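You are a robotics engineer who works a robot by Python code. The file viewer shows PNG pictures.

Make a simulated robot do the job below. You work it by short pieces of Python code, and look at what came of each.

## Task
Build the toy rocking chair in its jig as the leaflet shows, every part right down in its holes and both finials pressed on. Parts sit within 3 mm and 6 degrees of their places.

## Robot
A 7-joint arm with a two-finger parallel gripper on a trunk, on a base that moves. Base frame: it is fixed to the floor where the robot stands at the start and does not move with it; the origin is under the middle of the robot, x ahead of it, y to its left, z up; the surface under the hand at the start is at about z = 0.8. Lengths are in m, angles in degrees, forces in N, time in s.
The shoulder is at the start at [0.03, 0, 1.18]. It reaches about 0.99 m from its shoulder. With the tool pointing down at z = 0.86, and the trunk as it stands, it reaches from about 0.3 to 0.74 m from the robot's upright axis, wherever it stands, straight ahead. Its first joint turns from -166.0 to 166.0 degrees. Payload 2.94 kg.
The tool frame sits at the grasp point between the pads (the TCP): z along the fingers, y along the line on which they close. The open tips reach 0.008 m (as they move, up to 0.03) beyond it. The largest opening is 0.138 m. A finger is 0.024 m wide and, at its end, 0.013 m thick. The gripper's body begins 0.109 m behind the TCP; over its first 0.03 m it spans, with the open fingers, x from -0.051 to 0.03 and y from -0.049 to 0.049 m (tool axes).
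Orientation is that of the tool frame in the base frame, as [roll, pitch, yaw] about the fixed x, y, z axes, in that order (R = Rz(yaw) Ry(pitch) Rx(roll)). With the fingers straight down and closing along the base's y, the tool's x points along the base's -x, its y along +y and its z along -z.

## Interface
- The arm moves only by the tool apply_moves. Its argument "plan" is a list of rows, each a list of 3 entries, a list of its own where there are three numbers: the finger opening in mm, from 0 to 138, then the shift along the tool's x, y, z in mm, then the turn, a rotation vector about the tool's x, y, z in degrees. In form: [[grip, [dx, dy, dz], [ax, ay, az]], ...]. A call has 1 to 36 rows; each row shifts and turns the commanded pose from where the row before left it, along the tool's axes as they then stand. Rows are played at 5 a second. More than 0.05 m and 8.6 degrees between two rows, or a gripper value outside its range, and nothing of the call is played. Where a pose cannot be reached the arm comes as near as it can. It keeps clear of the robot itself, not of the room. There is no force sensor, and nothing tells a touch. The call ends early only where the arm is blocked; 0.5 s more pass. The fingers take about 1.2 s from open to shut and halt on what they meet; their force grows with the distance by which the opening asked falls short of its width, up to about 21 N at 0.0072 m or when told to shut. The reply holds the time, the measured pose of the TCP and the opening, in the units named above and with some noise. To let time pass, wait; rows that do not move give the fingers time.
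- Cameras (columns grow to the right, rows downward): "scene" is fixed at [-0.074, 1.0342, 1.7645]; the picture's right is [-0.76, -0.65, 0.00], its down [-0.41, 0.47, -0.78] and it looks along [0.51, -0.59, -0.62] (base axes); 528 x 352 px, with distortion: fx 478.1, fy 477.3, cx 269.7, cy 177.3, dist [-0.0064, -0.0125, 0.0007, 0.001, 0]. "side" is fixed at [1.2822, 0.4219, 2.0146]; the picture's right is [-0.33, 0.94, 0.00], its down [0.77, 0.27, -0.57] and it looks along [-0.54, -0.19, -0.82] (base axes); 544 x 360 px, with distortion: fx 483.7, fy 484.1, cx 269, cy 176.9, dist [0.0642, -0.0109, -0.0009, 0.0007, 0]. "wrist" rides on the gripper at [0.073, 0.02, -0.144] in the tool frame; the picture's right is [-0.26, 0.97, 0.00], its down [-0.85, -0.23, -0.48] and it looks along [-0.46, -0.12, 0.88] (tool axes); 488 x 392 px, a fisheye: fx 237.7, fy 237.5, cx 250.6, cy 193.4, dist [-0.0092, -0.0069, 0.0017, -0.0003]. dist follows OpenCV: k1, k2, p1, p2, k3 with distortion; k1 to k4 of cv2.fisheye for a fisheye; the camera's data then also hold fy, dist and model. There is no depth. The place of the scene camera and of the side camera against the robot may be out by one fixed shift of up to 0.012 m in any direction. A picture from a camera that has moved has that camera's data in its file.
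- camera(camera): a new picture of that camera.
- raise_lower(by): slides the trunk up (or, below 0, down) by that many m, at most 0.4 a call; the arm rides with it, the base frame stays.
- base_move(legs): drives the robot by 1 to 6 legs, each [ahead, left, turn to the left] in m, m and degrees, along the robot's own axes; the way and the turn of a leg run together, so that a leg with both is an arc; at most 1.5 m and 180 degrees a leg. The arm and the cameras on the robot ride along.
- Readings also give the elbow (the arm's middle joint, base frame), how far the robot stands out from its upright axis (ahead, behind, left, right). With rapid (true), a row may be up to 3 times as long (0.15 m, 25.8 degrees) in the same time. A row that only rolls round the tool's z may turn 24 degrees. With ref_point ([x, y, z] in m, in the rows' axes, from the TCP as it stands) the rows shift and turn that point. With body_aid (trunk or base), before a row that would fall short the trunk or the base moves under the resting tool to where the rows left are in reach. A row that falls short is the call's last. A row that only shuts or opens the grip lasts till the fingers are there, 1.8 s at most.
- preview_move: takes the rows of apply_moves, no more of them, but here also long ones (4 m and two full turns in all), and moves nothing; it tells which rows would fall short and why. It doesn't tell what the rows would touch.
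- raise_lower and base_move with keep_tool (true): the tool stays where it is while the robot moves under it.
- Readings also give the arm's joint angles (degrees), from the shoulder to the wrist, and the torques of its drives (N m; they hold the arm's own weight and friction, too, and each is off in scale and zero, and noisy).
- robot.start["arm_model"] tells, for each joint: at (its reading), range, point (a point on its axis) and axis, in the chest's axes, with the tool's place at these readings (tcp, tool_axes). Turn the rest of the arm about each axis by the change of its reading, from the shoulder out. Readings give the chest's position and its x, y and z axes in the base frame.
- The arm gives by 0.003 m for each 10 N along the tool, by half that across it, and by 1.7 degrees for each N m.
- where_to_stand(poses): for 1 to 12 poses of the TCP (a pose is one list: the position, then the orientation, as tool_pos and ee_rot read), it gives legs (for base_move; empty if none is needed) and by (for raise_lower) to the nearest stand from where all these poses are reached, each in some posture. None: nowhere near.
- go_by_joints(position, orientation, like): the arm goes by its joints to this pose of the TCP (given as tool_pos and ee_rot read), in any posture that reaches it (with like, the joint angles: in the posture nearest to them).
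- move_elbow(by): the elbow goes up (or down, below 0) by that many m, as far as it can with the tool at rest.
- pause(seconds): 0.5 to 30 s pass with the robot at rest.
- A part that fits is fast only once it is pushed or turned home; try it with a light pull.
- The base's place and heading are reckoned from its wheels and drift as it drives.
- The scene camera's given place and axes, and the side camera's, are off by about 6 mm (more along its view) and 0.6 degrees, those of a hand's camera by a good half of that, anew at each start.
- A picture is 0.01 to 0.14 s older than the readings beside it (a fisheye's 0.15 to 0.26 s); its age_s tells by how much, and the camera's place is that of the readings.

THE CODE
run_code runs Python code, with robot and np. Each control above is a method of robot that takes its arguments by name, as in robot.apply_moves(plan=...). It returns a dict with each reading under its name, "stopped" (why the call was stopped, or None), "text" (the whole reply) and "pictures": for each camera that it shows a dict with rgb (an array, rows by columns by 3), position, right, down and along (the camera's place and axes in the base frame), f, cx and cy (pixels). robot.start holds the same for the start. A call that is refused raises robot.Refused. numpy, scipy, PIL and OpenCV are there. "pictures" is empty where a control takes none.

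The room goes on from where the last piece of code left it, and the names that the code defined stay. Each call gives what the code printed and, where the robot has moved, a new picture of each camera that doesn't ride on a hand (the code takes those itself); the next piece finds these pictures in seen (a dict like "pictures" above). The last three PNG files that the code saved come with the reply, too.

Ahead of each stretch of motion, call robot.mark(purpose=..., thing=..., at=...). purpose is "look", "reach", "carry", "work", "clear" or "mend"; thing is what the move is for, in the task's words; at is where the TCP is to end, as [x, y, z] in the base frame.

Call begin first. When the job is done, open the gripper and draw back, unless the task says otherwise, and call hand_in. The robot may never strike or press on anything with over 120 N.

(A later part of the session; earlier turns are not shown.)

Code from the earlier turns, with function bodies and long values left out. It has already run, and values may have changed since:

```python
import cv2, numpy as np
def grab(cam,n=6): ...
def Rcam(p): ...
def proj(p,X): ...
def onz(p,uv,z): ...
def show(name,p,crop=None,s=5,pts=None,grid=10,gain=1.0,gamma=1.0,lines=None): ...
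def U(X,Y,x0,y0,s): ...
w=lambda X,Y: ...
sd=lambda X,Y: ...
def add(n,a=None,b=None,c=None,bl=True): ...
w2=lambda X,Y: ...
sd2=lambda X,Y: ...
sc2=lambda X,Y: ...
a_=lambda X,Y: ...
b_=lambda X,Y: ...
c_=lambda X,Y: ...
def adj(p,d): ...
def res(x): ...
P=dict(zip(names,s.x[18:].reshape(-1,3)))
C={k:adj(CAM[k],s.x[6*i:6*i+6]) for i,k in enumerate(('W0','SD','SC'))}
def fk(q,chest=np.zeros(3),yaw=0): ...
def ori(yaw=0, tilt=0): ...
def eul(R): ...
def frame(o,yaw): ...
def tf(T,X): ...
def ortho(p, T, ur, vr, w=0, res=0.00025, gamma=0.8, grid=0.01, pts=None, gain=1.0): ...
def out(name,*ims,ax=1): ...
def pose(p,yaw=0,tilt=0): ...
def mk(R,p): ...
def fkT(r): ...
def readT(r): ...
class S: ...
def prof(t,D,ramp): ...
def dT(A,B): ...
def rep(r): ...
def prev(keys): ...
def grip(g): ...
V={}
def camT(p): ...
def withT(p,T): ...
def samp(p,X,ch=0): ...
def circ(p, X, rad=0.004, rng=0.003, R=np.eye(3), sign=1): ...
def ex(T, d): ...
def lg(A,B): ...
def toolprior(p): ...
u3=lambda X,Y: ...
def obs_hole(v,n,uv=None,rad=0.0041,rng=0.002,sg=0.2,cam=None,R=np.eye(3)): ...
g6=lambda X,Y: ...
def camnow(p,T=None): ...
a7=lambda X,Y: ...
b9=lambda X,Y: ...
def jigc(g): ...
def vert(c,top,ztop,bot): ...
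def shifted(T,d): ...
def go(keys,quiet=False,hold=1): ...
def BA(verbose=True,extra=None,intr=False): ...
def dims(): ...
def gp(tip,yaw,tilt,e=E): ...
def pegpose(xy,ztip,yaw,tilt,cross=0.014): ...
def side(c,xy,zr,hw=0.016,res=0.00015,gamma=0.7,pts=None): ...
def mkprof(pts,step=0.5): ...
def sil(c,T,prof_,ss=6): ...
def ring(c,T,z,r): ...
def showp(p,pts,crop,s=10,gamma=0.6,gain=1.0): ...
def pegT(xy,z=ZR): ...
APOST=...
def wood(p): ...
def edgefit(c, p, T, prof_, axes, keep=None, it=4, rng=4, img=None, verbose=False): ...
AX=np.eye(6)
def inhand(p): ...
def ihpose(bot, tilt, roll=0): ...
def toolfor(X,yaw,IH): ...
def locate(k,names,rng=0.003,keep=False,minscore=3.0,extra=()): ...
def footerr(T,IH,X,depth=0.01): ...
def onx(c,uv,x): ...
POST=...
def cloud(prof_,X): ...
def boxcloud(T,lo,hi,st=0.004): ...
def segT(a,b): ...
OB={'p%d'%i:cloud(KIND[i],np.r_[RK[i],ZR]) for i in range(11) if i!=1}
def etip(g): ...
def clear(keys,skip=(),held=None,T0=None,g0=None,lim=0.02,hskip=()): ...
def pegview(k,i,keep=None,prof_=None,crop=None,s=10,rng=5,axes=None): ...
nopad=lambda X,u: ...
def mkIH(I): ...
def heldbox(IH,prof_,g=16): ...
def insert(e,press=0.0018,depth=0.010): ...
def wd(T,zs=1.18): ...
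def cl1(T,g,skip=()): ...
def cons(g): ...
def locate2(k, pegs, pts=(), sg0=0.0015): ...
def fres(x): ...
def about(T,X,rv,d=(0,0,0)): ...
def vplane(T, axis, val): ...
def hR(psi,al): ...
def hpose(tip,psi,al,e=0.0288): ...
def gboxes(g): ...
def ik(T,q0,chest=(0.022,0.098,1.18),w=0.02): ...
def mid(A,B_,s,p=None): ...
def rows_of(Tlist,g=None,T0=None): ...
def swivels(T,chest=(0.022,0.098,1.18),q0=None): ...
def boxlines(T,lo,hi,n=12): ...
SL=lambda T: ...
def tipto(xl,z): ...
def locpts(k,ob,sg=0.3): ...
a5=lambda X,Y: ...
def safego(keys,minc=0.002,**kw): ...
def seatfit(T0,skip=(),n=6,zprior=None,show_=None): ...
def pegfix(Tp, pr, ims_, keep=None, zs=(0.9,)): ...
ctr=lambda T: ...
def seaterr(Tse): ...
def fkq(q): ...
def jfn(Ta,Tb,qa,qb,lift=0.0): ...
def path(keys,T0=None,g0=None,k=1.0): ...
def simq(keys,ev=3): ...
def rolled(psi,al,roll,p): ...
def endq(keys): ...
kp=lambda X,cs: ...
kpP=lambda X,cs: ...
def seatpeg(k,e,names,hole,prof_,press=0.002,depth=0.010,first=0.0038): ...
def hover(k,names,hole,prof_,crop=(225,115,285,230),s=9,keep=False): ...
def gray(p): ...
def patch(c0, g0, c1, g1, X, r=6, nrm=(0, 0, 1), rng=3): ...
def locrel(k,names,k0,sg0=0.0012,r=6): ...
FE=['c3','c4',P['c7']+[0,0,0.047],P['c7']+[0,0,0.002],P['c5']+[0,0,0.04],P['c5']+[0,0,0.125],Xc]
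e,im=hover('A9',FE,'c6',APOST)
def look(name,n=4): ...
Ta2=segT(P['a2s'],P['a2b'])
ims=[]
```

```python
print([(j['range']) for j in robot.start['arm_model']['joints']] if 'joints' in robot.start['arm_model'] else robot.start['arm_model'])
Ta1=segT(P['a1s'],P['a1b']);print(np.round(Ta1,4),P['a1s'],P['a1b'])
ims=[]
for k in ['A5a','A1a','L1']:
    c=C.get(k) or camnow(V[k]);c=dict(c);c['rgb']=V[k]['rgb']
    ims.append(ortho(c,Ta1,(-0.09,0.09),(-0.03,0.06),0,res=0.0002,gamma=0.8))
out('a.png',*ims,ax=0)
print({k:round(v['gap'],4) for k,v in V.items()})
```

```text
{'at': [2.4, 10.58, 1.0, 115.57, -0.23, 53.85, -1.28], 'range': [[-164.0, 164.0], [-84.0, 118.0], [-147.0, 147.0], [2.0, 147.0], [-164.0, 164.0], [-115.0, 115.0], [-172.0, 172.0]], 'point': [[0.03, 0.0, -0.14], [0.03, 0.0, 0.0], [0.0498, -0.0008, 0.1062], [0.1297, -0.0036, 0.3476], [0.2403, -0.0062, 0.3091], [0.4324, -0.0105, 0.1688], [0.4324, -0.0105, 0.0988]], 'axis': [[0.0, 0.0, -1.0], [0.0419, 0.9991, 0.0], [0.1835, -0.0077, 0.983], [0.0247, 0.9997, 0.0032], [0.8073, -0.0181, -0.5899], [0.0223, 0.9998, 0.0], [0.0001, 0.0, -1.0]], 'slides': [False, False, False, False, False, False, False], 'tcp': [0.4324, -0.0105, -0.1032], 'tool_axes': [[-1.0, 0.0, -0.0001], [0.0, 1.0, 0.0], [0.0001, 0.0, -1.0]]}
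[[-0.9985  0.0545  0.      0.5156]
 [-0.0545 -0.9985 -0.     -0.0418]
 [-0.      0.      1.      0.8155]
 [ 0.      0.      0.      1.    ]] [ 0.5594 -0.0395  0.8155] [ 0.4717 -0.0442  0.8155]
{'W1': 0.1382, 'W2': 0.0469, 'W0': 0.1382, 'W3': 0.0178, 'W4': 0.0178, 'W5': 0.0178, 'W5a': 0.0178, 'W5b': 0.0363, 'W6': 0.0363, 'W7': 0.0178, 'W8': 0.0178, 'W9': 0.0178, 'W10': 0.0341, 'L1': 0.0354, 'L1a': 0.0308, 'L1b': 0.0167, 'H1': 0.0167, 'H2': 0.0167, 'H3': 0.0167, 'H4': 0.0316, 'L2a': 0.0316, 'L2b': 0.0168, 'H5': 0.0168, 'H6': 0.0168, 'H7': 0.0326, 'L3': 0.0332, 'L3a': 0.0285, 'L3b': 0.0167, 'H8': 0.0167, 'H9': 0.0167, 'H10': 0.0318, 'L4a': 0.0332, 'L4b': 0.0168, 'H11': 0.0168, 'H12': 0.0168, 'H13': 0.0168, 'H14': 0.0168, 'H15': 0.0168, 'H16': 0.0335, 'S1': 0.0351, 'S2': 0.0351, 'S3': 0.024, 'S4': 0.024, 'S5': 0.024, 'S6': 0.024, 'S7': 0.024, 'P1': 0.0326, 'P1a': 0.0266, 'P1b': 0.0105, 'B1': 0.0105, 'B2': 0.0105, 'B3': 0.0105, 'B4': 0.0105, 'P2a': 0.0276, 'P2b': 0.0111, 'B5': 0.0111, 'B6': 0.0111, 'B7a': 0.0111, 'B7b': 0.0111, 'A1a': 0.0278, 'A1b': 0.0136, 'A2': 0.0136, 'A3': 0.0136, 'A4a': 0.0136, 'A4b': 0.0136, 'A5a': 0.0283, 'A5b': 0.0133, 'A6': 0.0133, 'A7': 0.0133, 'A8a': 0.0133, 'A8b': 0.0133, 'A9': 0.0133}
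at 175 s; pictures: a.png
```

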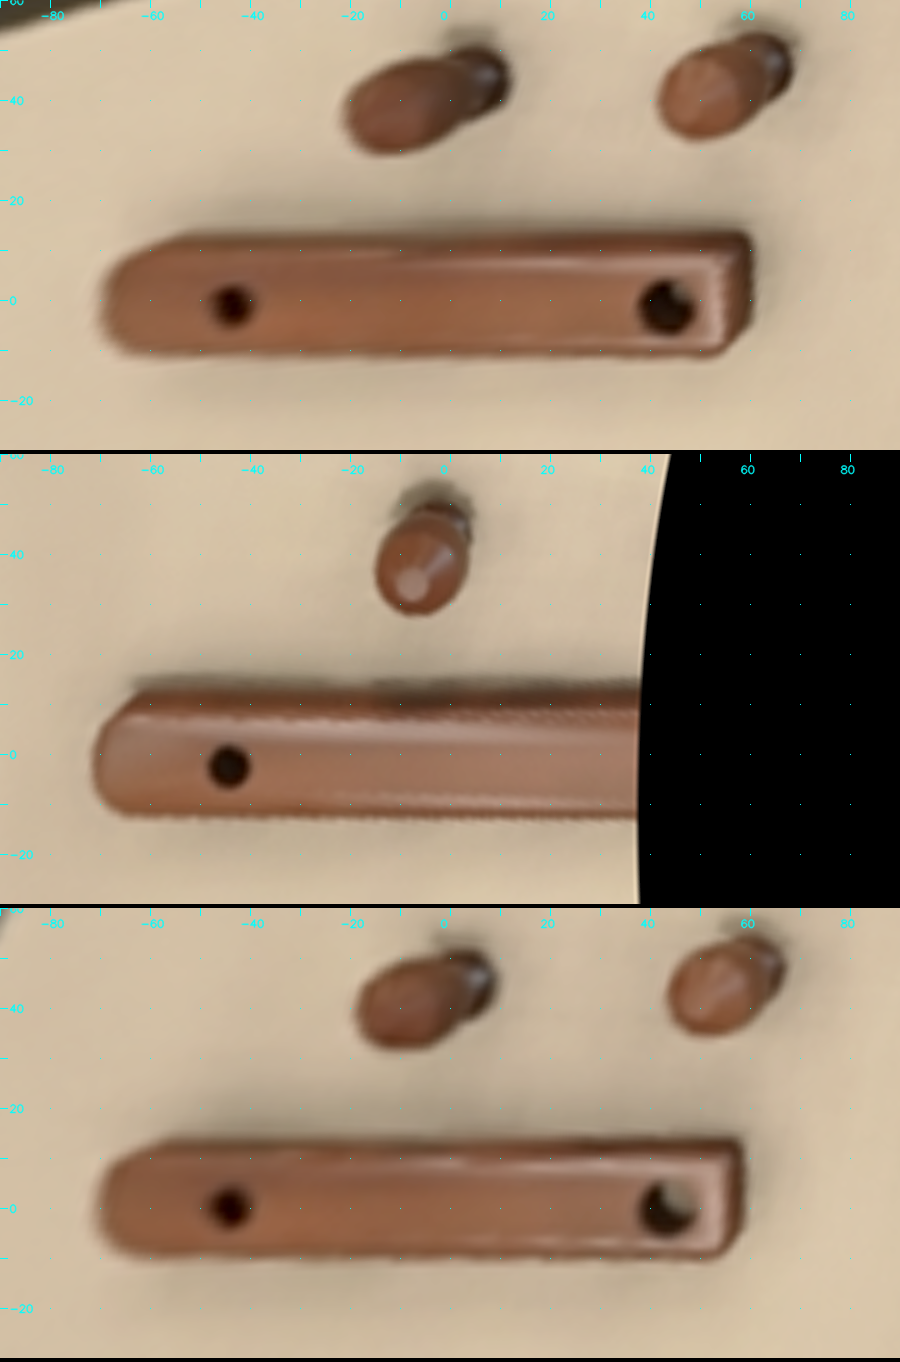

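```python
ZT=0.8067
ya=np.degrees(np.arctan2(-Ta1[1,0],-Ta1[0,0]));xy=tf(Ta1,[0.005,0,0])[:2]
Tg=gp(np.r_[xy+[0.002,-0.0012],ZT+0.001],ya,0,0.0285)
Tb=shifted(S.cmd,[-0.005,0,0.055])
Tu=shifted(Tg,[0,0,0.016])
robot.mark(purpose='clear',thing='arm post',at=[float(x) for x in Tb[:3,3]])
grip(30)
keys=[dict(T=Tb,v=0.12,ramp=0.4),dict(T=shifted(Tg,[0,0,0.2]),v=0.24,ov=0.3,ramp=0.6),dict(T=Tu,v=0.15,ov=1.3,ramp=0.6)]
robot.mark(purpose='reach',thing='arm',at=[float(x) for x in Tg[:3,3]])
safego(keys,minc=0.004,lim=0.04)
p=look('R1');c=camnow(p)
out('a.png',show(None,p,None,2,gamma=0.7),ortho(c,Ta1,(-0.09,0.09),(-0.03,0.06),0,res=0.0003,gamma=0.8))
```

```text
t 175.7 stop None gap 0.0302 cmd [0.4814 0.3922 0.9842] read-cmd [-0.81  0.48  1.53  0.08  0.27  0.01] fk-cmd [-0.6  -0.58  1.34  0.06  0.31 -0.08]
   q [-14.1, 35.0, 28.8, 100.6, -25.9, 46.8, 51.5] tau [0.11, -16.39, 2.69, -7.15, -0.18, -0.23, -0.11] chest [0.0226, 0.0975, 1.1801]
20 rows; clear mm (row, box): {'legNR': (26.2, 0, 5), 'seat': (11.1, 0, 5), 'apR': (8.4, 0, 5), 'fin2': (5.0, 18, 13), 'arm1': (9.0, 19, 5), 'fin1': (36.6, 18, 13), 'table': (17.4, 19, 5)} every row is in reach
t 180.1 stop None gap 0.0302 cmd [ 0.5126 -0.0433  0.8522] read-cmd [-1.38 -0.68  0.6   0.11 -0.09 -0.32] fk-cmd [-1.23 -0.91  0.65  0.16  0.01 -0.46]
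   q [30.8, 46.1, 17.3, 105.7, -23.7, 31.8, -0.9] tau [-0.47, -17.31, 2.01, -5.85, -0.18, -0.1, -0.1] chest [0.0228, 0.0976, 1.1798]
at 180 s; pictures: scene, side, a.png
```

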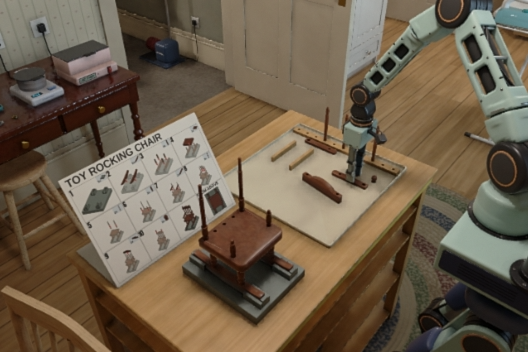

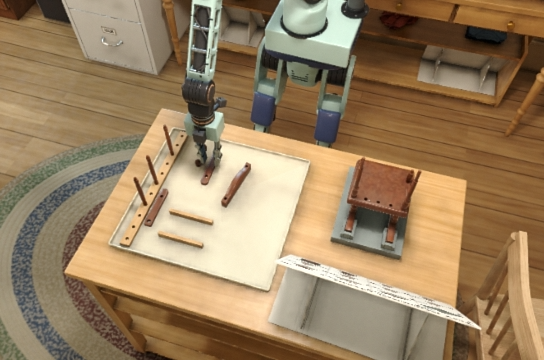

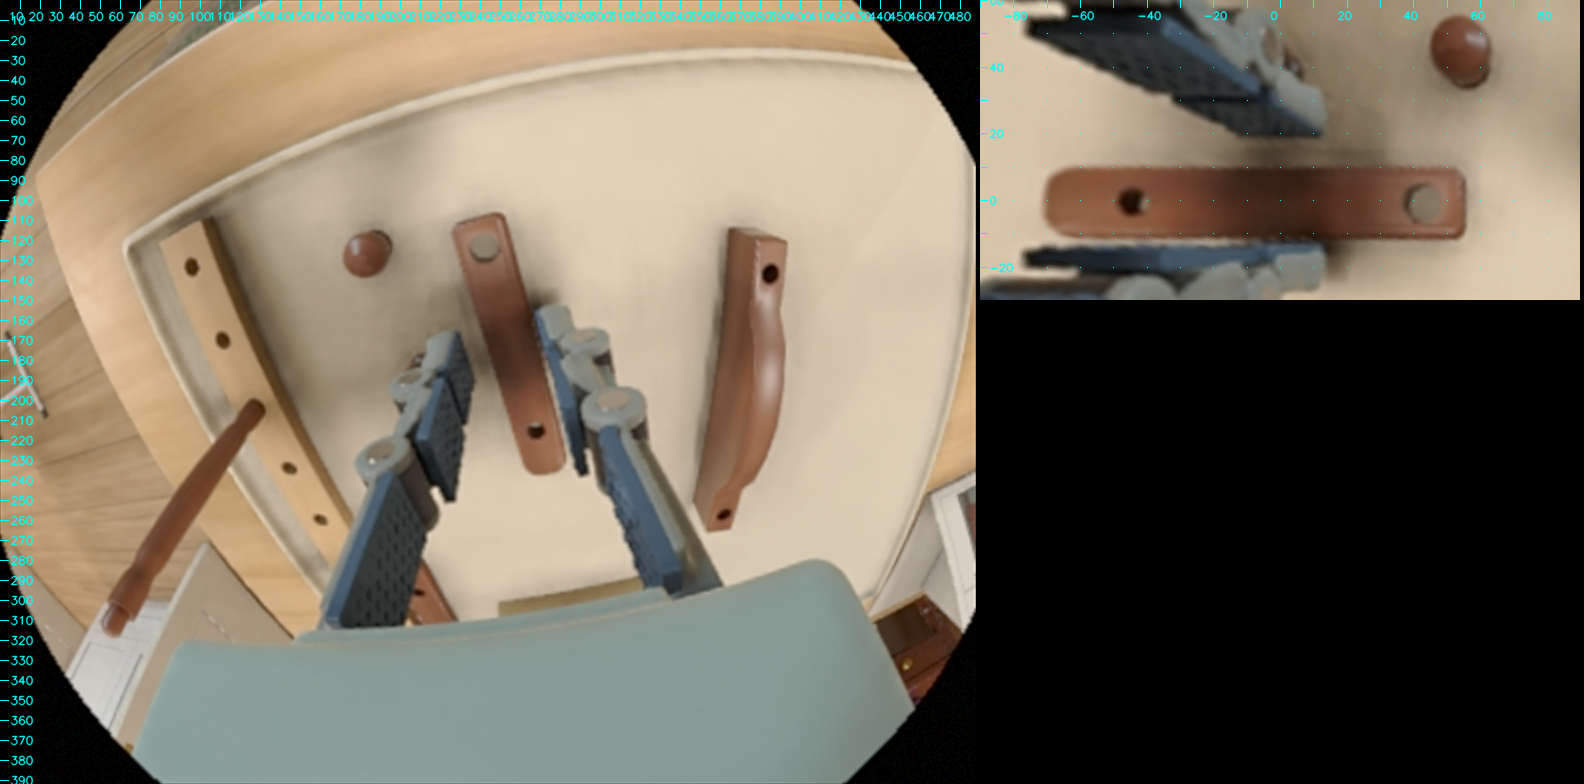

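```python
def armcloud(w=0.0102,x0=-0.0715,x1=0.0545,th=0.0085):
    L=[]
    for z,ins in ((0,0.002),(-0.0006,0.0006),(-0.002,0),(-th,0)):
        for cx,cy,r,a0 in ((x1-0.0025,w-0.0025,0.0025,0),(x0+0.008,w-0.008,0.008,90),(x0+0.008,-w+0.008,0.008,180),(x1-0.0025,-w+0.0025,0.0025,270)):
            a=np.radians(a0+np.linspace(0,90,7));L+=list(np.c_[cx+(r-ins)*np.cos(a),cy+(r-ins)*np.sin(a),z+0*a])
        for x in np.arange(x0+0.01,x1-0.003,0.002): L+=[[x,w-ins,z],[x,-w+ins,z]]
        for y in np.arange(-w+0.003,w-0.003,0.002): L+=[[x1-ins,y,z]]
    return np.array(L)
ARM=armcloud()
def hullpts(c,T,X):
    # outline of a convex body: hull in a pinhole view, then through the lens
    W=tf(T,X);q=(W-c['position'])@Rcam(c).T;q=q[:,:2]/q[:,2:]
    h=cv2.convexHull((q*1000).astype(np.float32),returnPoints=False)[:,0];o=[]
    for a,b in zip(h,np.roll(h,-1)):
        n=max(1,int(np.linalg.norm(q[a]-q[b])*238/0.8));o+=[X[a]+(X[b]-X[a])*s for s in np.arange(n)/n]
    return np.array(o)
def genfit(c,p,T,curves,axes,it=4,rng=3,img=None,verbose=True,grow=0.3):
    # curves: list of (function T -> closed curve of local points, sign (+1: lighter outside), keep)
    g=wood(p) if img is None else img;axes=np.array(axes,float)
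    for k in range(it):
        Xi=[];cs=[];ns=[];sg=[]
        for fn,sn,keep in curves:
            X=fn(T);u=proj(c,tf(T,X));tg=np.roll(u,-1,0)-np.roll(u,1,0);n=np.c_[tg[:,1],-tg[:,0]];n/=np.linalg.norm(n,axis=1)[:,None]+1e-9
            if np.mean(np.sum(n*(u-u.mean(0)),1))<0:n=-n
            m=np.ones(len(X),bool) if keep is None else keep(X,u)
            Xi.append(X[m]);cs.append(u[m]);ns.append(n[m]*sn)
        Xi,cs,n=np.concatenate(Xi),np.concatenate(cs),np.concatenate(ns)
        r_=rng if k<2 else min(rng,1.5);s=np.arange(-r_-0.6,r_+0.61,0.1);q=(cs[:,None]+n[:,None]*s[:,None]).astype(np.float32)
        v=cv2.remap(g,q[...,0],q[...,1],cv2.INTER_CUBIC);d=v[:,12:]-v[:,:-12];s=s[6:-6];j=d.argmax(1);off=s[j];st=d.max(1)
        ok=(j>0)&(j<len(s)-1)&(st>0.08);wt=np.clip(st,0,0.3)*ok
        Jm=np.stack([np.sum((proj(c,tf(ex(T,ax*1e-4),Xi))-cs)*n,1)/1e-4 for ax in axes],1)
        Jm=np.c_[Jm,np.ones(len(Jm))*1000];x=np.zeros(Jm.shape[1]);w2=wt.copy()
        for _ in range(8):
            A=Jm.T@(Jm*w2[:,None])+np.diag([1e-3]*len(axes)+[1e6*grow]);x=np.linalg.solve(A,Jm.T@(w2*off));e=off-Jm@x;w2=wt/(1+(e/0.4)**2)
        T=ex(T,x[:-1]@axes)
    if verbose: print('  n',ok.sum(),'/',len(ok),'rms',np.round(np.sqrt((w2*e*e).sum()/w2.sum()),2),'grow px',np.round(x[-1]*1000,2))
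    return T,(cs+n*off[:,None])[ok]
def circle(x,r,z=0,n=36): a=np.linspace(0,2*np.pi,n,endpoint=False);return np.c_[x+r*np.cos(a),r*np.sin(a),z+0*a]
def armlines(c,T): return [proj(c,tf(T,hullpts(c,T,ARM)))[::2],proj(c,tf(T,circle(0.04375,0.0063))),proj(c,tf(T,circle(0.04375,0.0063,-0.0085)))[::2],proj(c,tf(T,circle(-0.04375,0.0041)))[::2]]
p=V['R1'];c=C['R1']=camnow(p)
Ta,pt=genfit(c,p,Ta1,[(lambda T:hullpts(c,T,ARM),1,None)],AX[[0,1,5]])
print(np.round(dT(Ta,Ta1),2));Ta_z,pt=genfit(c,p,Ta1,[(lambda T:hullpts(c,T,ARM),1,None)],AX[[0,1,2,5]]);print(np.round(dT(Ta_z,Ta1),2))
IA=np.linalg.inv(toolprior(p))@Ta;print(np.round(IA,4))
out('a.png',showp(p,armlines(c,Ta),(215,95,300,245),7,gamma=0.6))
```

```text
  n 365 / 383 rms 0.23 grow px 0.41
[ 0.18  0.58  0.    0.    0.   -0.07]
  n 361 / 379 rms 0.21 grow px 0.56
[ 0.57  0.47 -1.49  0.    0.   -0.05]
[[ 1.     -0.0049 -0.0007 -0.0044]
 [-0.0049 -1.      0.0022  0.0023]
 [-0.0007 -0.0022 -1.      0.0376]
 [ 0.      0.      0.      1.    ]]
at 180 s; pictures: a.png
```

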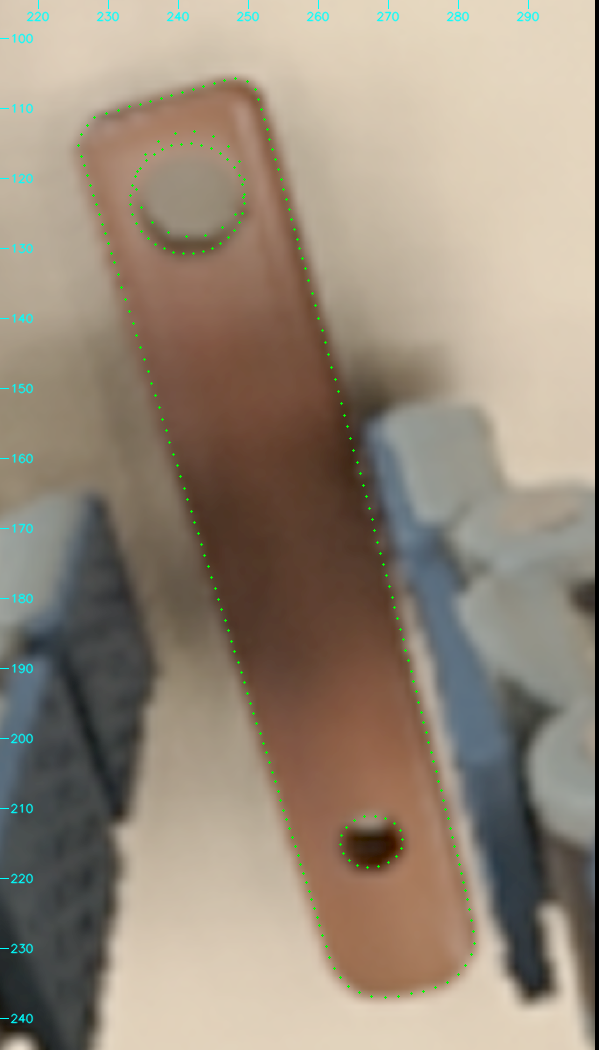

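```python
Tn=about(S.cmd,S.cmd[:3,3],[0,0,0.25],[0,0.0026,-0.0163])
go([dict(T=Tn,g=26,v=0.04,ramp=0.3)],hold=0)
grip(0)
p=look('R2');c=C['R2']=camnow(p)
kA=lambda X,u:(X[:,0]>0.024)|((X[:,0]<-0.062)&(X[:,1]>-0.003))
Ta,pt=genfit(c,p,Ta1,[(lambda T:hullpts(c,T,ARM),1,kA)],AX[[0,1,5]])
print(np.round(dT(Ta,Ta1),2))
IA=np.linalg.inv(toolprior(p))@Ta;print(np.round(IA,4))
out('a.png',showp(p,armlines(c,Ta),(215,100,300,260),7,gamma=0.6),show(None,p,(225,105,260,145),20,gamma=0.8))
```

```text
t 181.2 stop None gap 0.0257 cmd [ 0.5126 -0.0407  0.8359] read-cmd [-1.48  1.32  1.4   0.09  0.11  0.03] fk-cmd [-1.13  0.31  0.92  0.15 -0.02  0.02]
   q [29.7, 48.0, 16.4, 105.5, -24.5, 30.0, -0.5] tau [-0.7, -17.4, 1.73, -5.7, -0.2, -0.11, -0.09] chest [0.0228, 0.0976, 1.1798]
t 181.7 stop None gap 0.0221 cmd [ 0.5126 -0.0407  0.8359] read-cmd [-1.38  1.32  1.4   0.09  0.11  0.03] fk-cmd [-1.13  0.31  0.92  0.15 -0.02  0.02]
   q [29.7, 48.0, 16.4, 105.5, -24.5, 30.0, -0.5] tau [-0.24, -17.29, 2.12, -5.43, -0.09, -0.07, -0.06] chest [0.0228, 0.0976, 1.1798]
  n 132 / 146 rms 0.21 grow px 0.81
[0.42 1.95 0.   0.   0.   0.34]
[[ 1.     -0.0022 -0.0002 -0.0048]
 [-0.0022 -1.      0.0017  0.0001]
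 [-0.0002 -0.0017 -1.      0.0219]
 [ 0.      0.      0.      1.    ]]
at 182 s; pictures: scene, side, a.png
```

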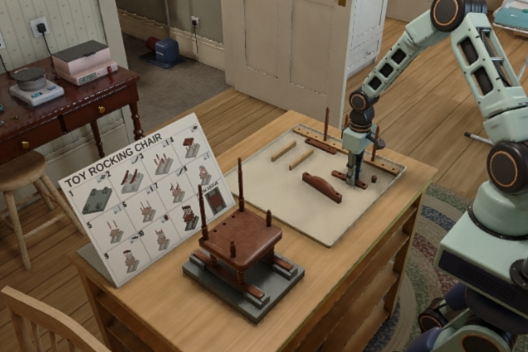

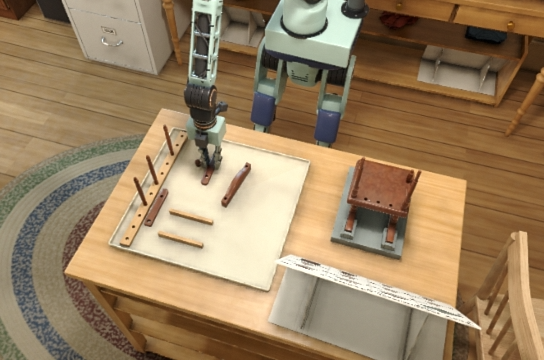

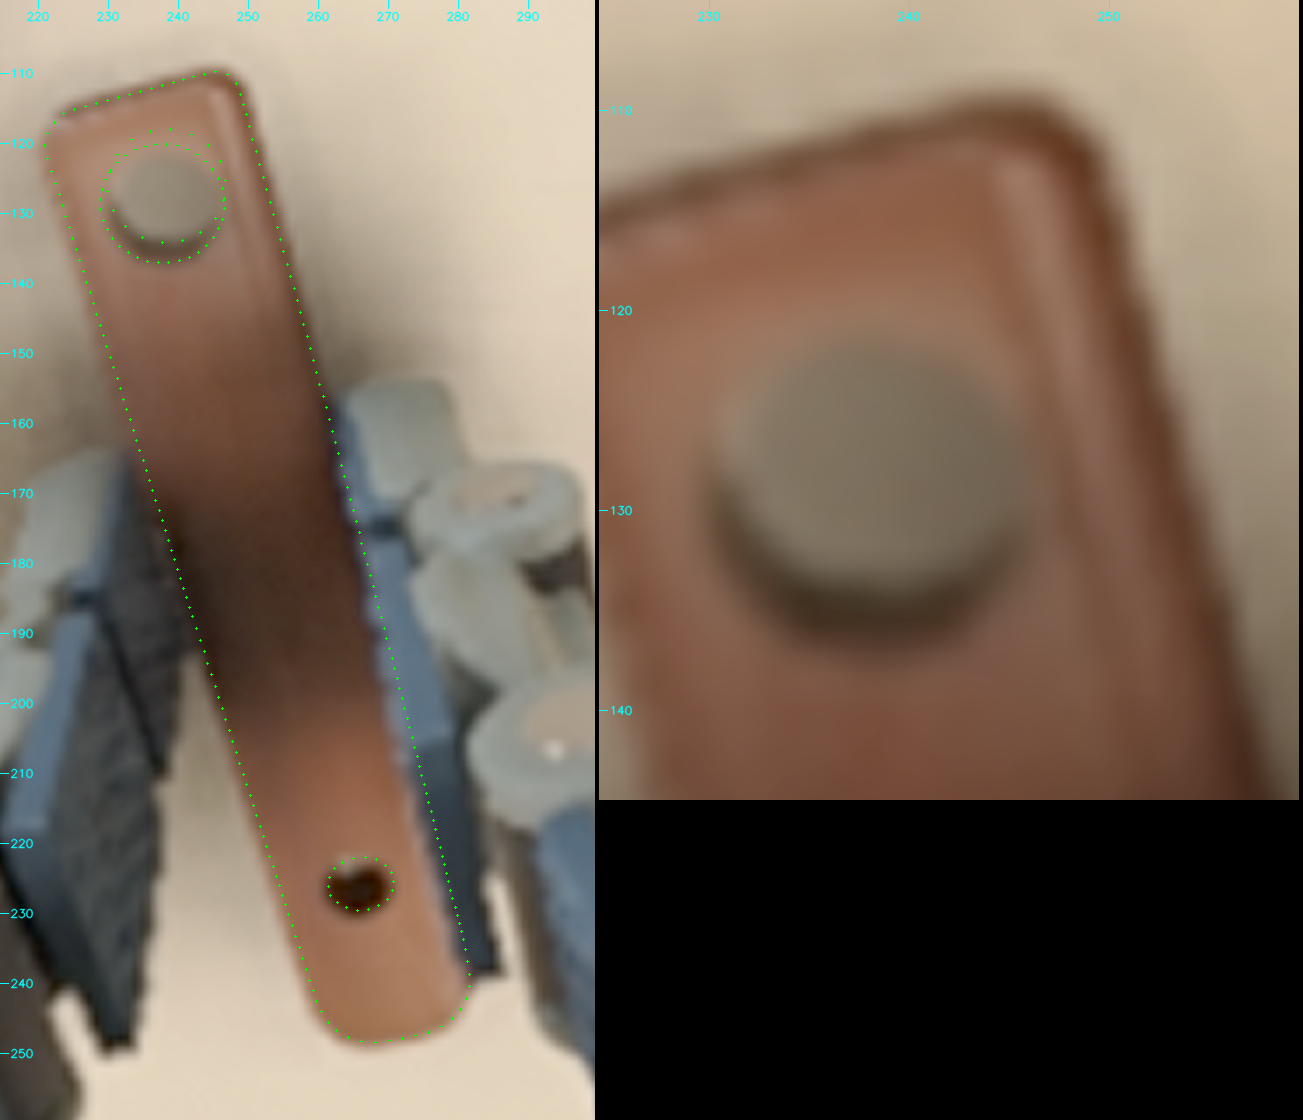

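```python
ch=inhand(p)
ub,us=np.array([237.9,129.1]),np.array([265.8,226.2])
for z in (0.020,0.021,0.022,0.023):
    Xb,Xs=onz(ch,ub,z),onz(ch,us,z);print(z,np.round(Xb*1000,1),np.round(Xs*1000,1),np.linalg.norm(Xb-Xs), 'end',np.round(onz(ch,[235.5,111.7],z+0.004)*1000,1))
print(np.round(tf(IA,[0.04375,0,0])*1000,1),np.round(tf(IA,[-0.04375,0,0])*1000,1))
# post tops from the fixed cameras and earlier wrist views
for k in ('A6','B5','A2'):
    c=C[k];p_=V[k]
    for h in ('c1','c5'):
        if (k,h) in (('B5','c1'),('A6','c1'),('A2','c5')): continue
        Tf,pt=edgefit(c,p_,frame(P[h],0),POST,AX[[3,4]],keep=lambda X,cs:(X[:,2]>0.05)&(cs[:,1]<300),rng=3,verbose=True);print(k,h,'lean',np.round(np.degrees(Tf[:2,2]),2))
```

```text
0.02 [39.   0.2 20. ] [-47.5   0.1  20. ] 0.08648826600401546 end [51.   1.6 24. ]
0.021 [38.8  0.1 21. ] [-48.2  -0.1  21. ] 0.08701419066245474 end [50.9  1.5 25. ]
0.022 [38.6  0.  22. ] [-49.   -0.2  22. ] 0.08754011532089401 end [50.7  1.4 26. ]
0.023 [38.4 -0.1 23. ] [-49.7  -0.3  23. ] 0.08806603997933328 end [50.6  1.3 27. ]
[39.  -0.  21.9] [-48.5   0.2  21.9]
  n 214 / 216 rms 0.17 grow px -0.35
A6 c5 lean [0.1  0.49]
  n 285 / 291 rms 0.35 grow px -0.04
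B5 c5 lean [-0.3   0.64]
  n 92 / 92 rms 0.17 grow px -0.53
A2 c1 lean [-3.86  2.49]
at 182 s; pictures: none, as the robot has not moved
```

```python
def armIH(Xb,Xs,up=(0,0,-1.)):
    x=(np.array(Xb)-Xs);x/=np.linalg.norm(x);z=np.array(up)-x*(x@up);z/=np.linalg.norm(z);return mk(np.array([x,np.cross(z,x),z]).T,(np.array(Xb)+Xs)/2)
IA=armIH([0.0386,0,0.022],np.array([-0.049,-0.0002,0.022]))
OB.pop('arm1',None)
TaL=segT(P['c7'],P['c5']);TaL[2,3]=P['c5'][2]+0.0485;print(np.round(TaL,4))
Th=shifted(TaL,[0,-0.001,0.1235+0.010])@np.linalg.inv(IA);print(np.round(Th,4),wd(Th))
T1=shifted(S.cmd,[0,0,0.03]);T2=T1.copy();T2[2,3]=Th[2,3]+0.012
keys=[dict(T=T1,v=0.08,ramp=0.3),dict(T=T2,v=0.16,ov=0.3),dict(T=shifted(Th,[0,0,0.012]),v=0.24,w=41,ov=2.2,ramp=0.6),dict(T=Th,v=0.05,ov=0.4)]
def armbox(IA,g):
    L=[]
    for x in np.arange(-0.0715,0.054,0.021):
        q=tf(IA,np.array([[a,b,c] for a in (x,x+0.021) for b in (-0.0105,0.0105) for c in (0,-0.0085)]));L.append((q.min(0),q.max(0)))
    return [g]+L
b=clear(keys,held=armbox(IA,22),lim=0.05,skip=('table',));simq(keys)
```

```text
[[ 0.9992 -0.0389  0.      0.522 ]
 [ 0.0389  0.9992  0.      0.5227]
 [ 0.      0.      1.      0.9946]
 [ 0.      0.      0.      1.    ]]
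[[ 0.9992  0.0412  0.      0.5272]
 [ 0.0412 -0.9992  0.      0.5219]
 [ 0.      0.     -1.      1.1501]
 [ 0.      0.      0.      1.    ]] 0.6809906407211259
30 rows; clear mm (row, box): {'fin1': (28.1, 0, 26), 'fin2': (11.6, 0, 13), 'postR': (22.2, 22, 26), 'postL': (10.0, 29, 26)} every row is in reach
0 [ 30.  48.  16. 105. -24.  31.  -1.] [ 0.513 -0.041  0.84 ]
3 [ 32.  42.  20. 106. -22.  36.  -3.] [ 0.513 -0.036  0.891]
6 [ 32.  31.  30. 108. -21.  47. -17.] [0.514 0.028 0.984]
9 [ 32.  24.  41. 103. -18.  59. -34.] [0.516 0.103 1.077]
12 [ 28.  22.  49.  94. -17.  72. -49.] [0.518 0.178 1.158]
15 [ 20.  27.  54.  89. -22.  75. -61.] [0.52  0.254 1.162]
18 [ 11.  34.  57.  82. -28.  80. -74.] [0.522 0.329 1.162]
21 [ -0.  42.  59.  71. -35.  85. -90.] [0.524 0.404 1.162]
24 [ -13.   50.   60.   56.  -42.   92. -110.] [0.526 0.479 1.162]
27 [ -22.   56.   59.   44.  -46.   96. -124.] [0.527 0.522 1.157]
29 [ -21.   56.   59.   46.  -46.   95. -123.] [0.527 0.522 1.15 ]
at 182 s; pictures: scene, side
```

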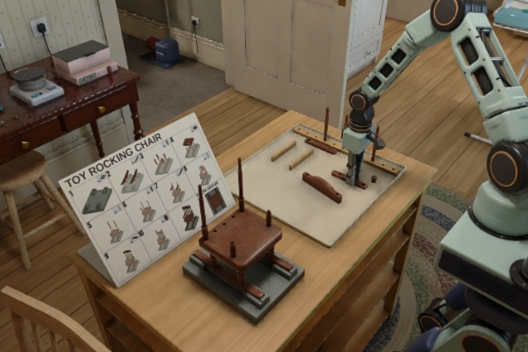

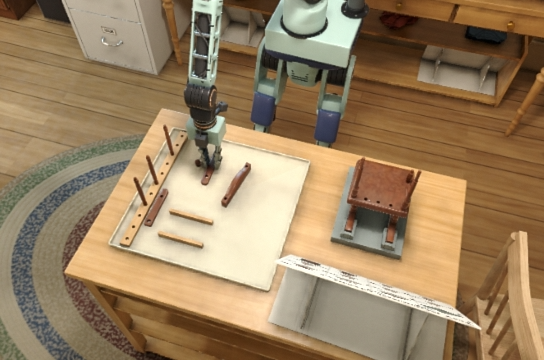

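```python
robot.mark(purpose='carry',thing='arm',at=[float(x) for x in (TaL@np.linalg.inv(IA))[:3,3]])
go(keys)
p=look('R3');c=camnow(p);ch=inhand(p)
ov=lambda c:[sil(c,frame(P[h],0),pr)[::14] for h,pr in (('c1',POST),('c5',POST),('c6',APOST),('c7',APOST))]+[ring(c,frame(P['c%d'%i],0),0,0.0041)[::4] for i in (2,3,4)]
out('a.png',showp(p,ov(c),(180,60,420,260),4,gamma=0.7),showp(p,[sil(c,frame(P['c5'],0),POST)[::8],proj(ch,tf(IA,circle(0.04375,0.0058)))],(220,105,260,150),16,gamma=0.7))
```

```text
t 188.1 stop None gap 0.0221 cmd [0.5272 0.5219 1.1501] read-cmd [-0.27 -0.46  1.44  0.   -0.1  -0.36] fk-cmd [-0.28 -0.05  1.63  0.1   0.   -0.25]
   q [-21.3, 56.0, 59.5, 45.2, -45.8, 95.4, -123.0] tau [-0.61, -21.2, 4.43, -6.32, -0.21, -0.15, -0.07] chest [0.0215, 0.098, 1.1796]
at 188 s; pictures: scene, side, a.png
```

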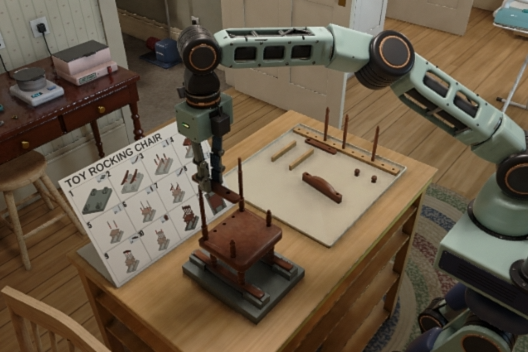

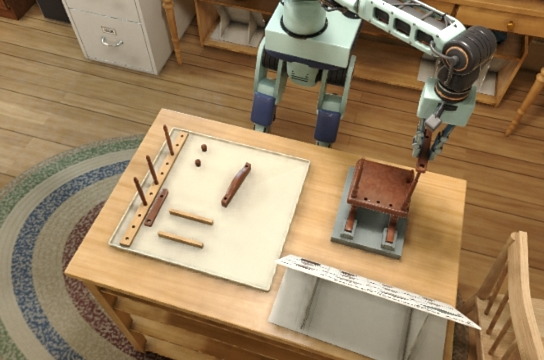

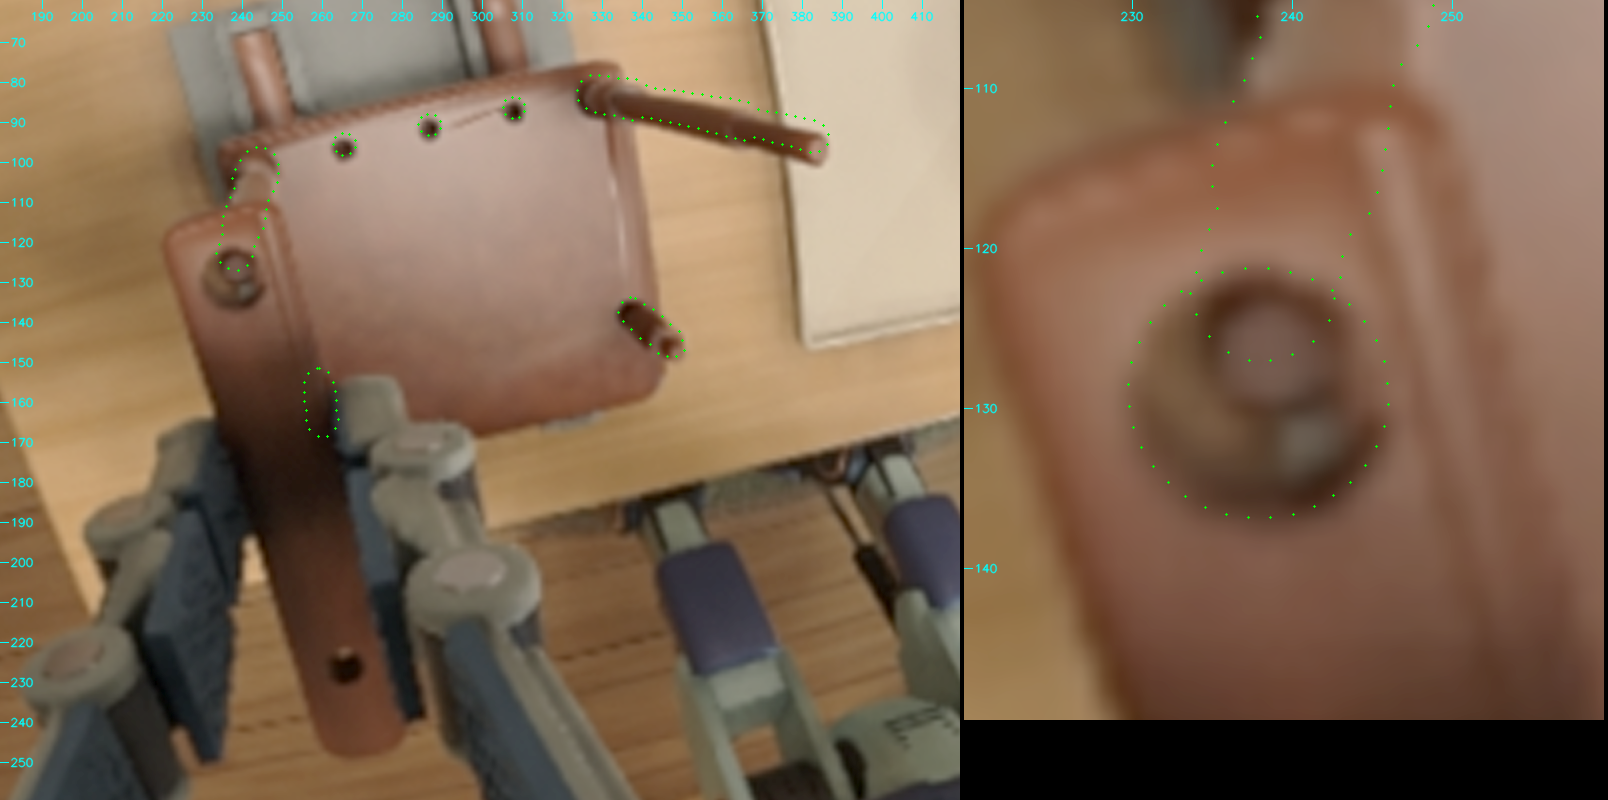

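```python
p=V['R3'];c=camnow(p);ch=inhand(p)
P['tR']=P['c1']+[0,0,0.1635];P['tL']=P['c5']+[0,0,0.1635];P['aR']=P['c6']+[0,0,0.05];P['aL']=P['c7']+[0,0,0.05]
ob=[('c%d'%i,circ(c,P['c%d'%i],0.0041,0.004)[1]) for i in (2,3,4)]
X,u,s_=circ(c,P['tR'],0.0028,0.004,sign=-1);print(u,s_);X2,u2,s_=circ(c,P['aR'],0.0028,0.004,sign=-1);print(u2,s_)
X3,u3_,s_=circ(c,onz(c,[238.6,126.6],P['tL'][2]),0.0026,0.001,sign=-1);print(u3_,s_)
T=locpts('R3',ob+[('tR',u),('aR',u2),('tL',u3_)])
print('pin in tool',np.round(tf(np.linalg.inv(T),P['tL'])*1000,1),np.round(onz(ch,u3_,tf(np.linalg.inv(T),P['tL'])[2])*1000,1))
print('hole',np.round(onz(ch,[238.0,129.6],0.022)*1000,1),np.round(onz(ch,[265.6,226.2],0.022)*1000,1))
c=C['R3']
out('a.png',showp(p,ov(c),(220,70,400,170),8,gamma=0.7))
```

```text
[381.751   89.6477] 3.3388855
[351.1454 143.1726] 2.8476412
[238.6586 126.6902] 3.7723532
R3 T-cmd [ 2.38  1.59  3.89  0.14 -0.41 -3.2 ] T-prior [ 2.66  1.32  2.14  0.11 -0.4  -2.88] res [[-0.5, -1.7], [-0.2, -0.7], [0.4, 0.2], [0.3, 0.4], [-0.3, 1.0], [-0.0, -0.2]]
pin in tool [35.8 -1.4 44.6] [35.6 -1.5 44.6]
hole [38.2 -0.  22. ] [-48.9  -0.3  22. ]
at 188 s; pictures: a.png
```

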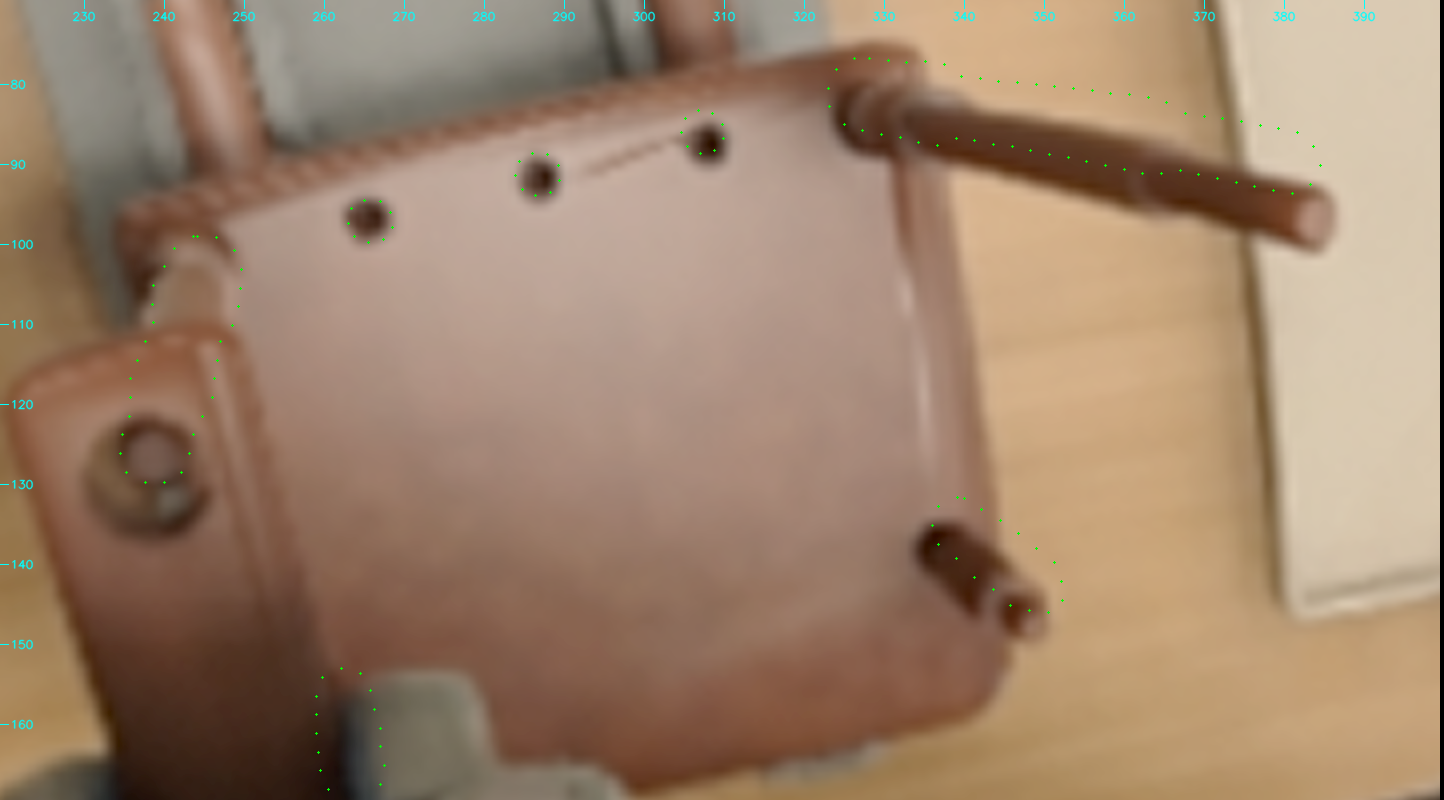

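```python
T=locpts('R3',ob+[('tR',np.array([383.6,96.8])),('aR',np.array([348.6,147.4])),('tL',u3_)])
Xp=tf(np.linalg.inv(T),P['tL']);Xq=onz(ch,u3_,Xp[2])
print('pin in tool',np.round(Xp*1000,1),np.round(Xq*1000,1))
IA=armIH([0.0382,0,0.022],np.array([-0.0491,-0.0003,0.022]))
F=T@IA;print('big-pin',np.round((tf(F,[0.04375,0,-0.0085])-tf(T,Xq))*1000,2),'small-aL',np.round((tf(F,[-0.04375,0,-0.0085])-P['aL'])*1000,2))
c=C['R3']
out('a.png',showp(p,ov(c),(220,70,400,170),8,gamma=0.7))
```

```text
R3 T-cmd [ 2.69  0.06  3.   -0.01  0.21 -0.45] T-prior [ 2.97 -0.21  1.25 -0.03  0.22 -0.13] res [[-0.1, 0.0], [-0.0, 0.0], [0.2, 0.0], [0.1, -0.1], [-0.1, 0.5], [-0.1, -0.2]]
pin in tool [36.1 -1.3 43.4] [35.9 -1.3 43.4]
big-pin [ 2.53 -1.24 12.86] small-aL [  2.31  -0.47 127.09]
at 188 s; pictures: a.png
```

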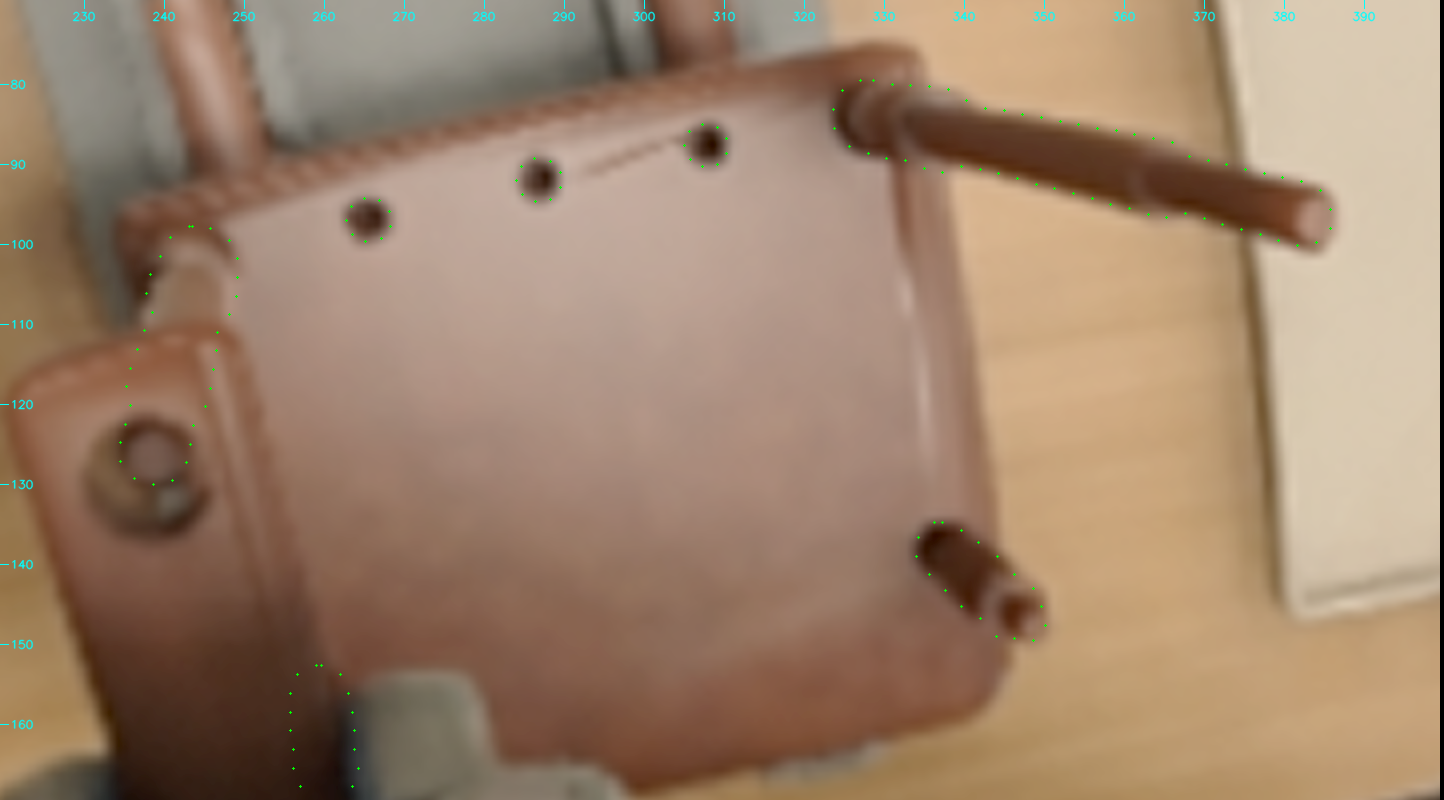

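```python
Xb=tf(S.cmd@IA,[0.04375,0,0])
T1=about(S.cmd,Xb,[0,0,0.5],[-0.0025,0.00124,-0.005]);T2=shifted(T1,[0,0,-0.043])
go([dict(T=T1,v=0.03,ramp=0.3),dict(T=T2,v=0.06,ramp=0.4,ov=0.25)])
def armstate(k,feat,k0,post,ap,zq):
    p=look(k);T=locrel(k,feat,k0);F=T@IA;c=C[k]
    eb=tf(F,[0.04375,0,-0.0085])-(P[post]+[0,0,zq]);es=tf(F,[-0.04375,0,-0.0085])-(P[ap]+[0,0,0.05])
    print('  big',np.round(eb*1000,2),'small',np.round(es*1000,2));return eb,es
FE=['c2','c3','c4','tR','aR',P['c1']+[0,0,0.004],P['c6']+[0,0,0.002]]
eb,es=armstate('R4',FE,'R3','c5','c7',0.125)
p=V['R4'];c=C['R4'];ch=inhand(p)
out('a.png',showp(p,ov(c),(200,60,440,260),3,gamma=0.7),showp(p,[sil(c,frame(P['c5'],0),POST)[::8],proj(ch,tf(IA,circle(0.04375,0.0058)))],(215,105,260,160),16,gamma=0.7))
```

```text
t 189.9 stop None gap 0.0221 cmd [0.5247 0.5228 1.1021] read-cmd [-1.08  1.33  1.04  0.   -0.1  -0.26] fk-cmd [-0.32  0.77  1.87  0.12 -0.12 -0.27]
   q [-18.1, 57.8, 61.0, 53.5, -47.8, 89.1, -119.9] tau [-0.48, -21.14, 5.39, -6.33, -0.22, -0.11, -0.08] chest [0.0217, 0.098, 1.1797]
R4 T-cmd [ 1.19  0.48  3.24 -0.06  0.19 -0.41] T-prior [ 1.7  -0.61  1.51 -0.11  0.26 -0.15] sd [0.15 0.24 0.24] 
   score [np.float64(0.99), np.float64(0.98), np.float64(0.99), np.float64(0.97), np.float64(0.93), np.float64(0.91), np.float64(0.99)] res [[-0.1, -0.1], [0.0, -0.1], [0.1, 0.0], [-0.1, 0.0], [0.3, 0.1], [-0.1, -0.0], [-0.0, 0.1]]
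  big [-1.66  0.41  3.61] small [-1.65  0.37 79.33]
at 190 s; pictures: scene, side, a.png
```

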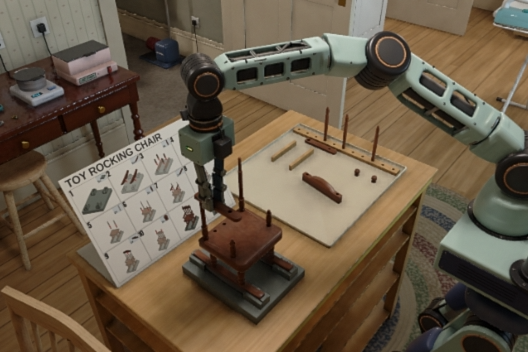

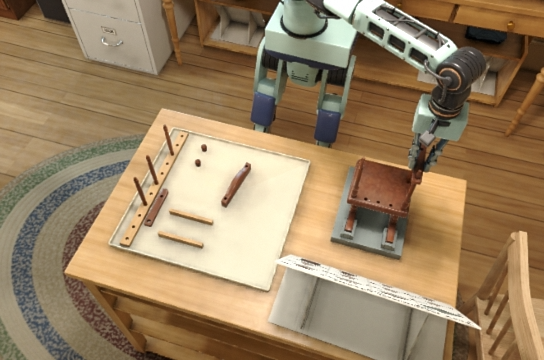

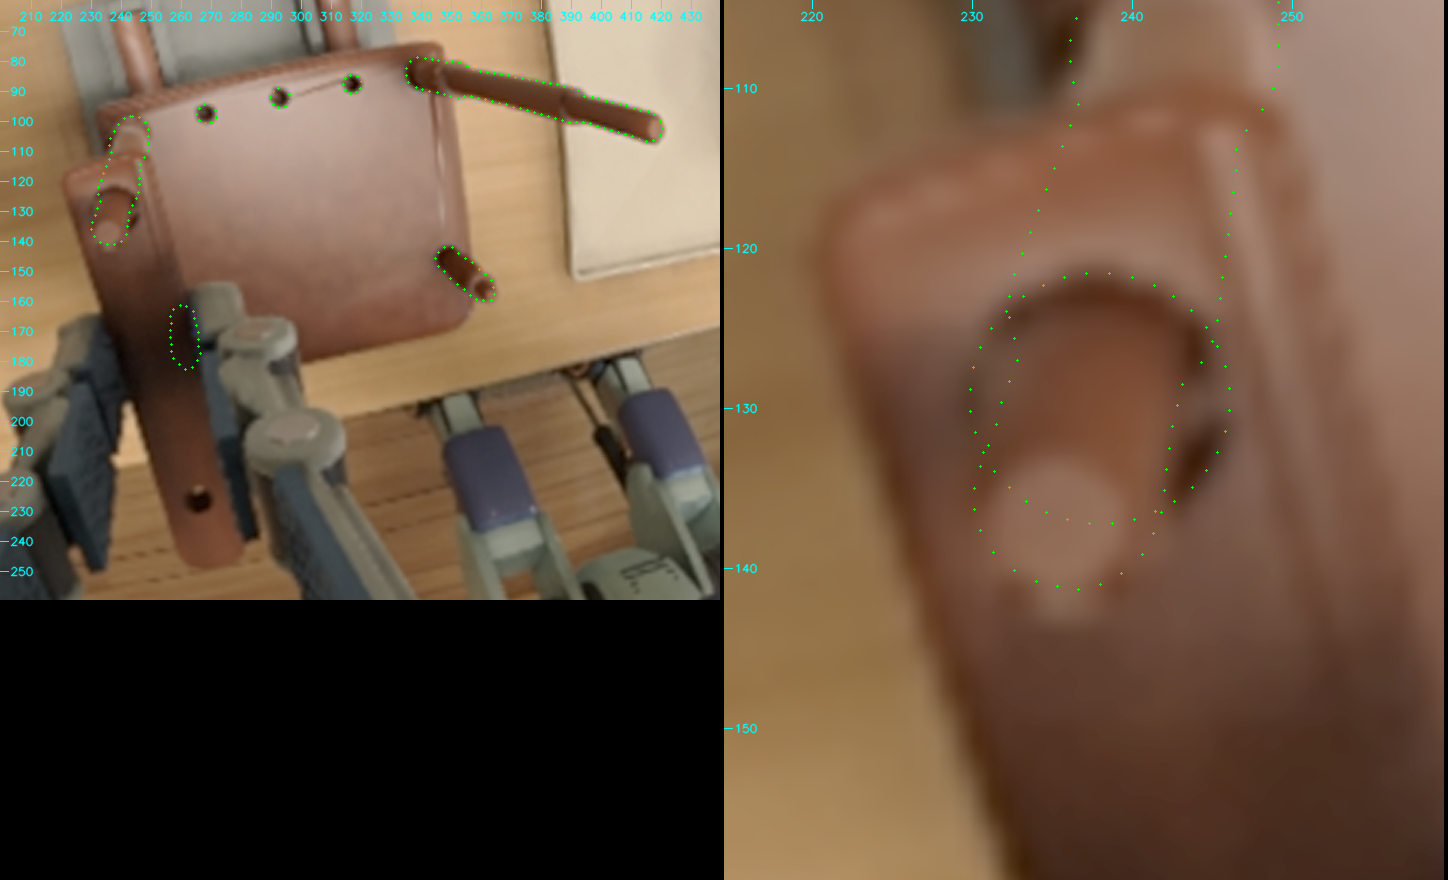

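```python
def pinerr(k,u0,post='c5',ztop=0.1635):
    p=V[k];c=C[k];T=p['T'];X0=onz(c,u0,P[post][2]+ztop);X,u,s_=circ(c,X0,0.0026,0.001,sign=-1)
    F=T@IA;print('pin top px',np.round(u,2),'model',np.round(proj(c,P[post]+[0,0,ztop]),2),'hole-pin mm',np.round((tf(F,[0.04375,0,0])-X)[:2]*1000,2),'pin-map',np.round((X-P[post])[:2]*1000,2));return X
X=pinerr('R4',[235.3,137.6])
print(np.round(proj(ch,tf(IA,[0.04375,0,0])),2))
out('a.png',show(None,p,(220,112,256,150),24,gamma=0.8,grid=5),show(None,V['R3'],(220,112,256,150),24,gamma=0.8,grid=5))
```

```text
pin top px [235.35 137.32] model [235.76 136.77] hole-pin mm [-1.35  0.09] pin-map [-0.28  0.33]
[237.98 129.46]
at 190 s; pictures: a.png
```

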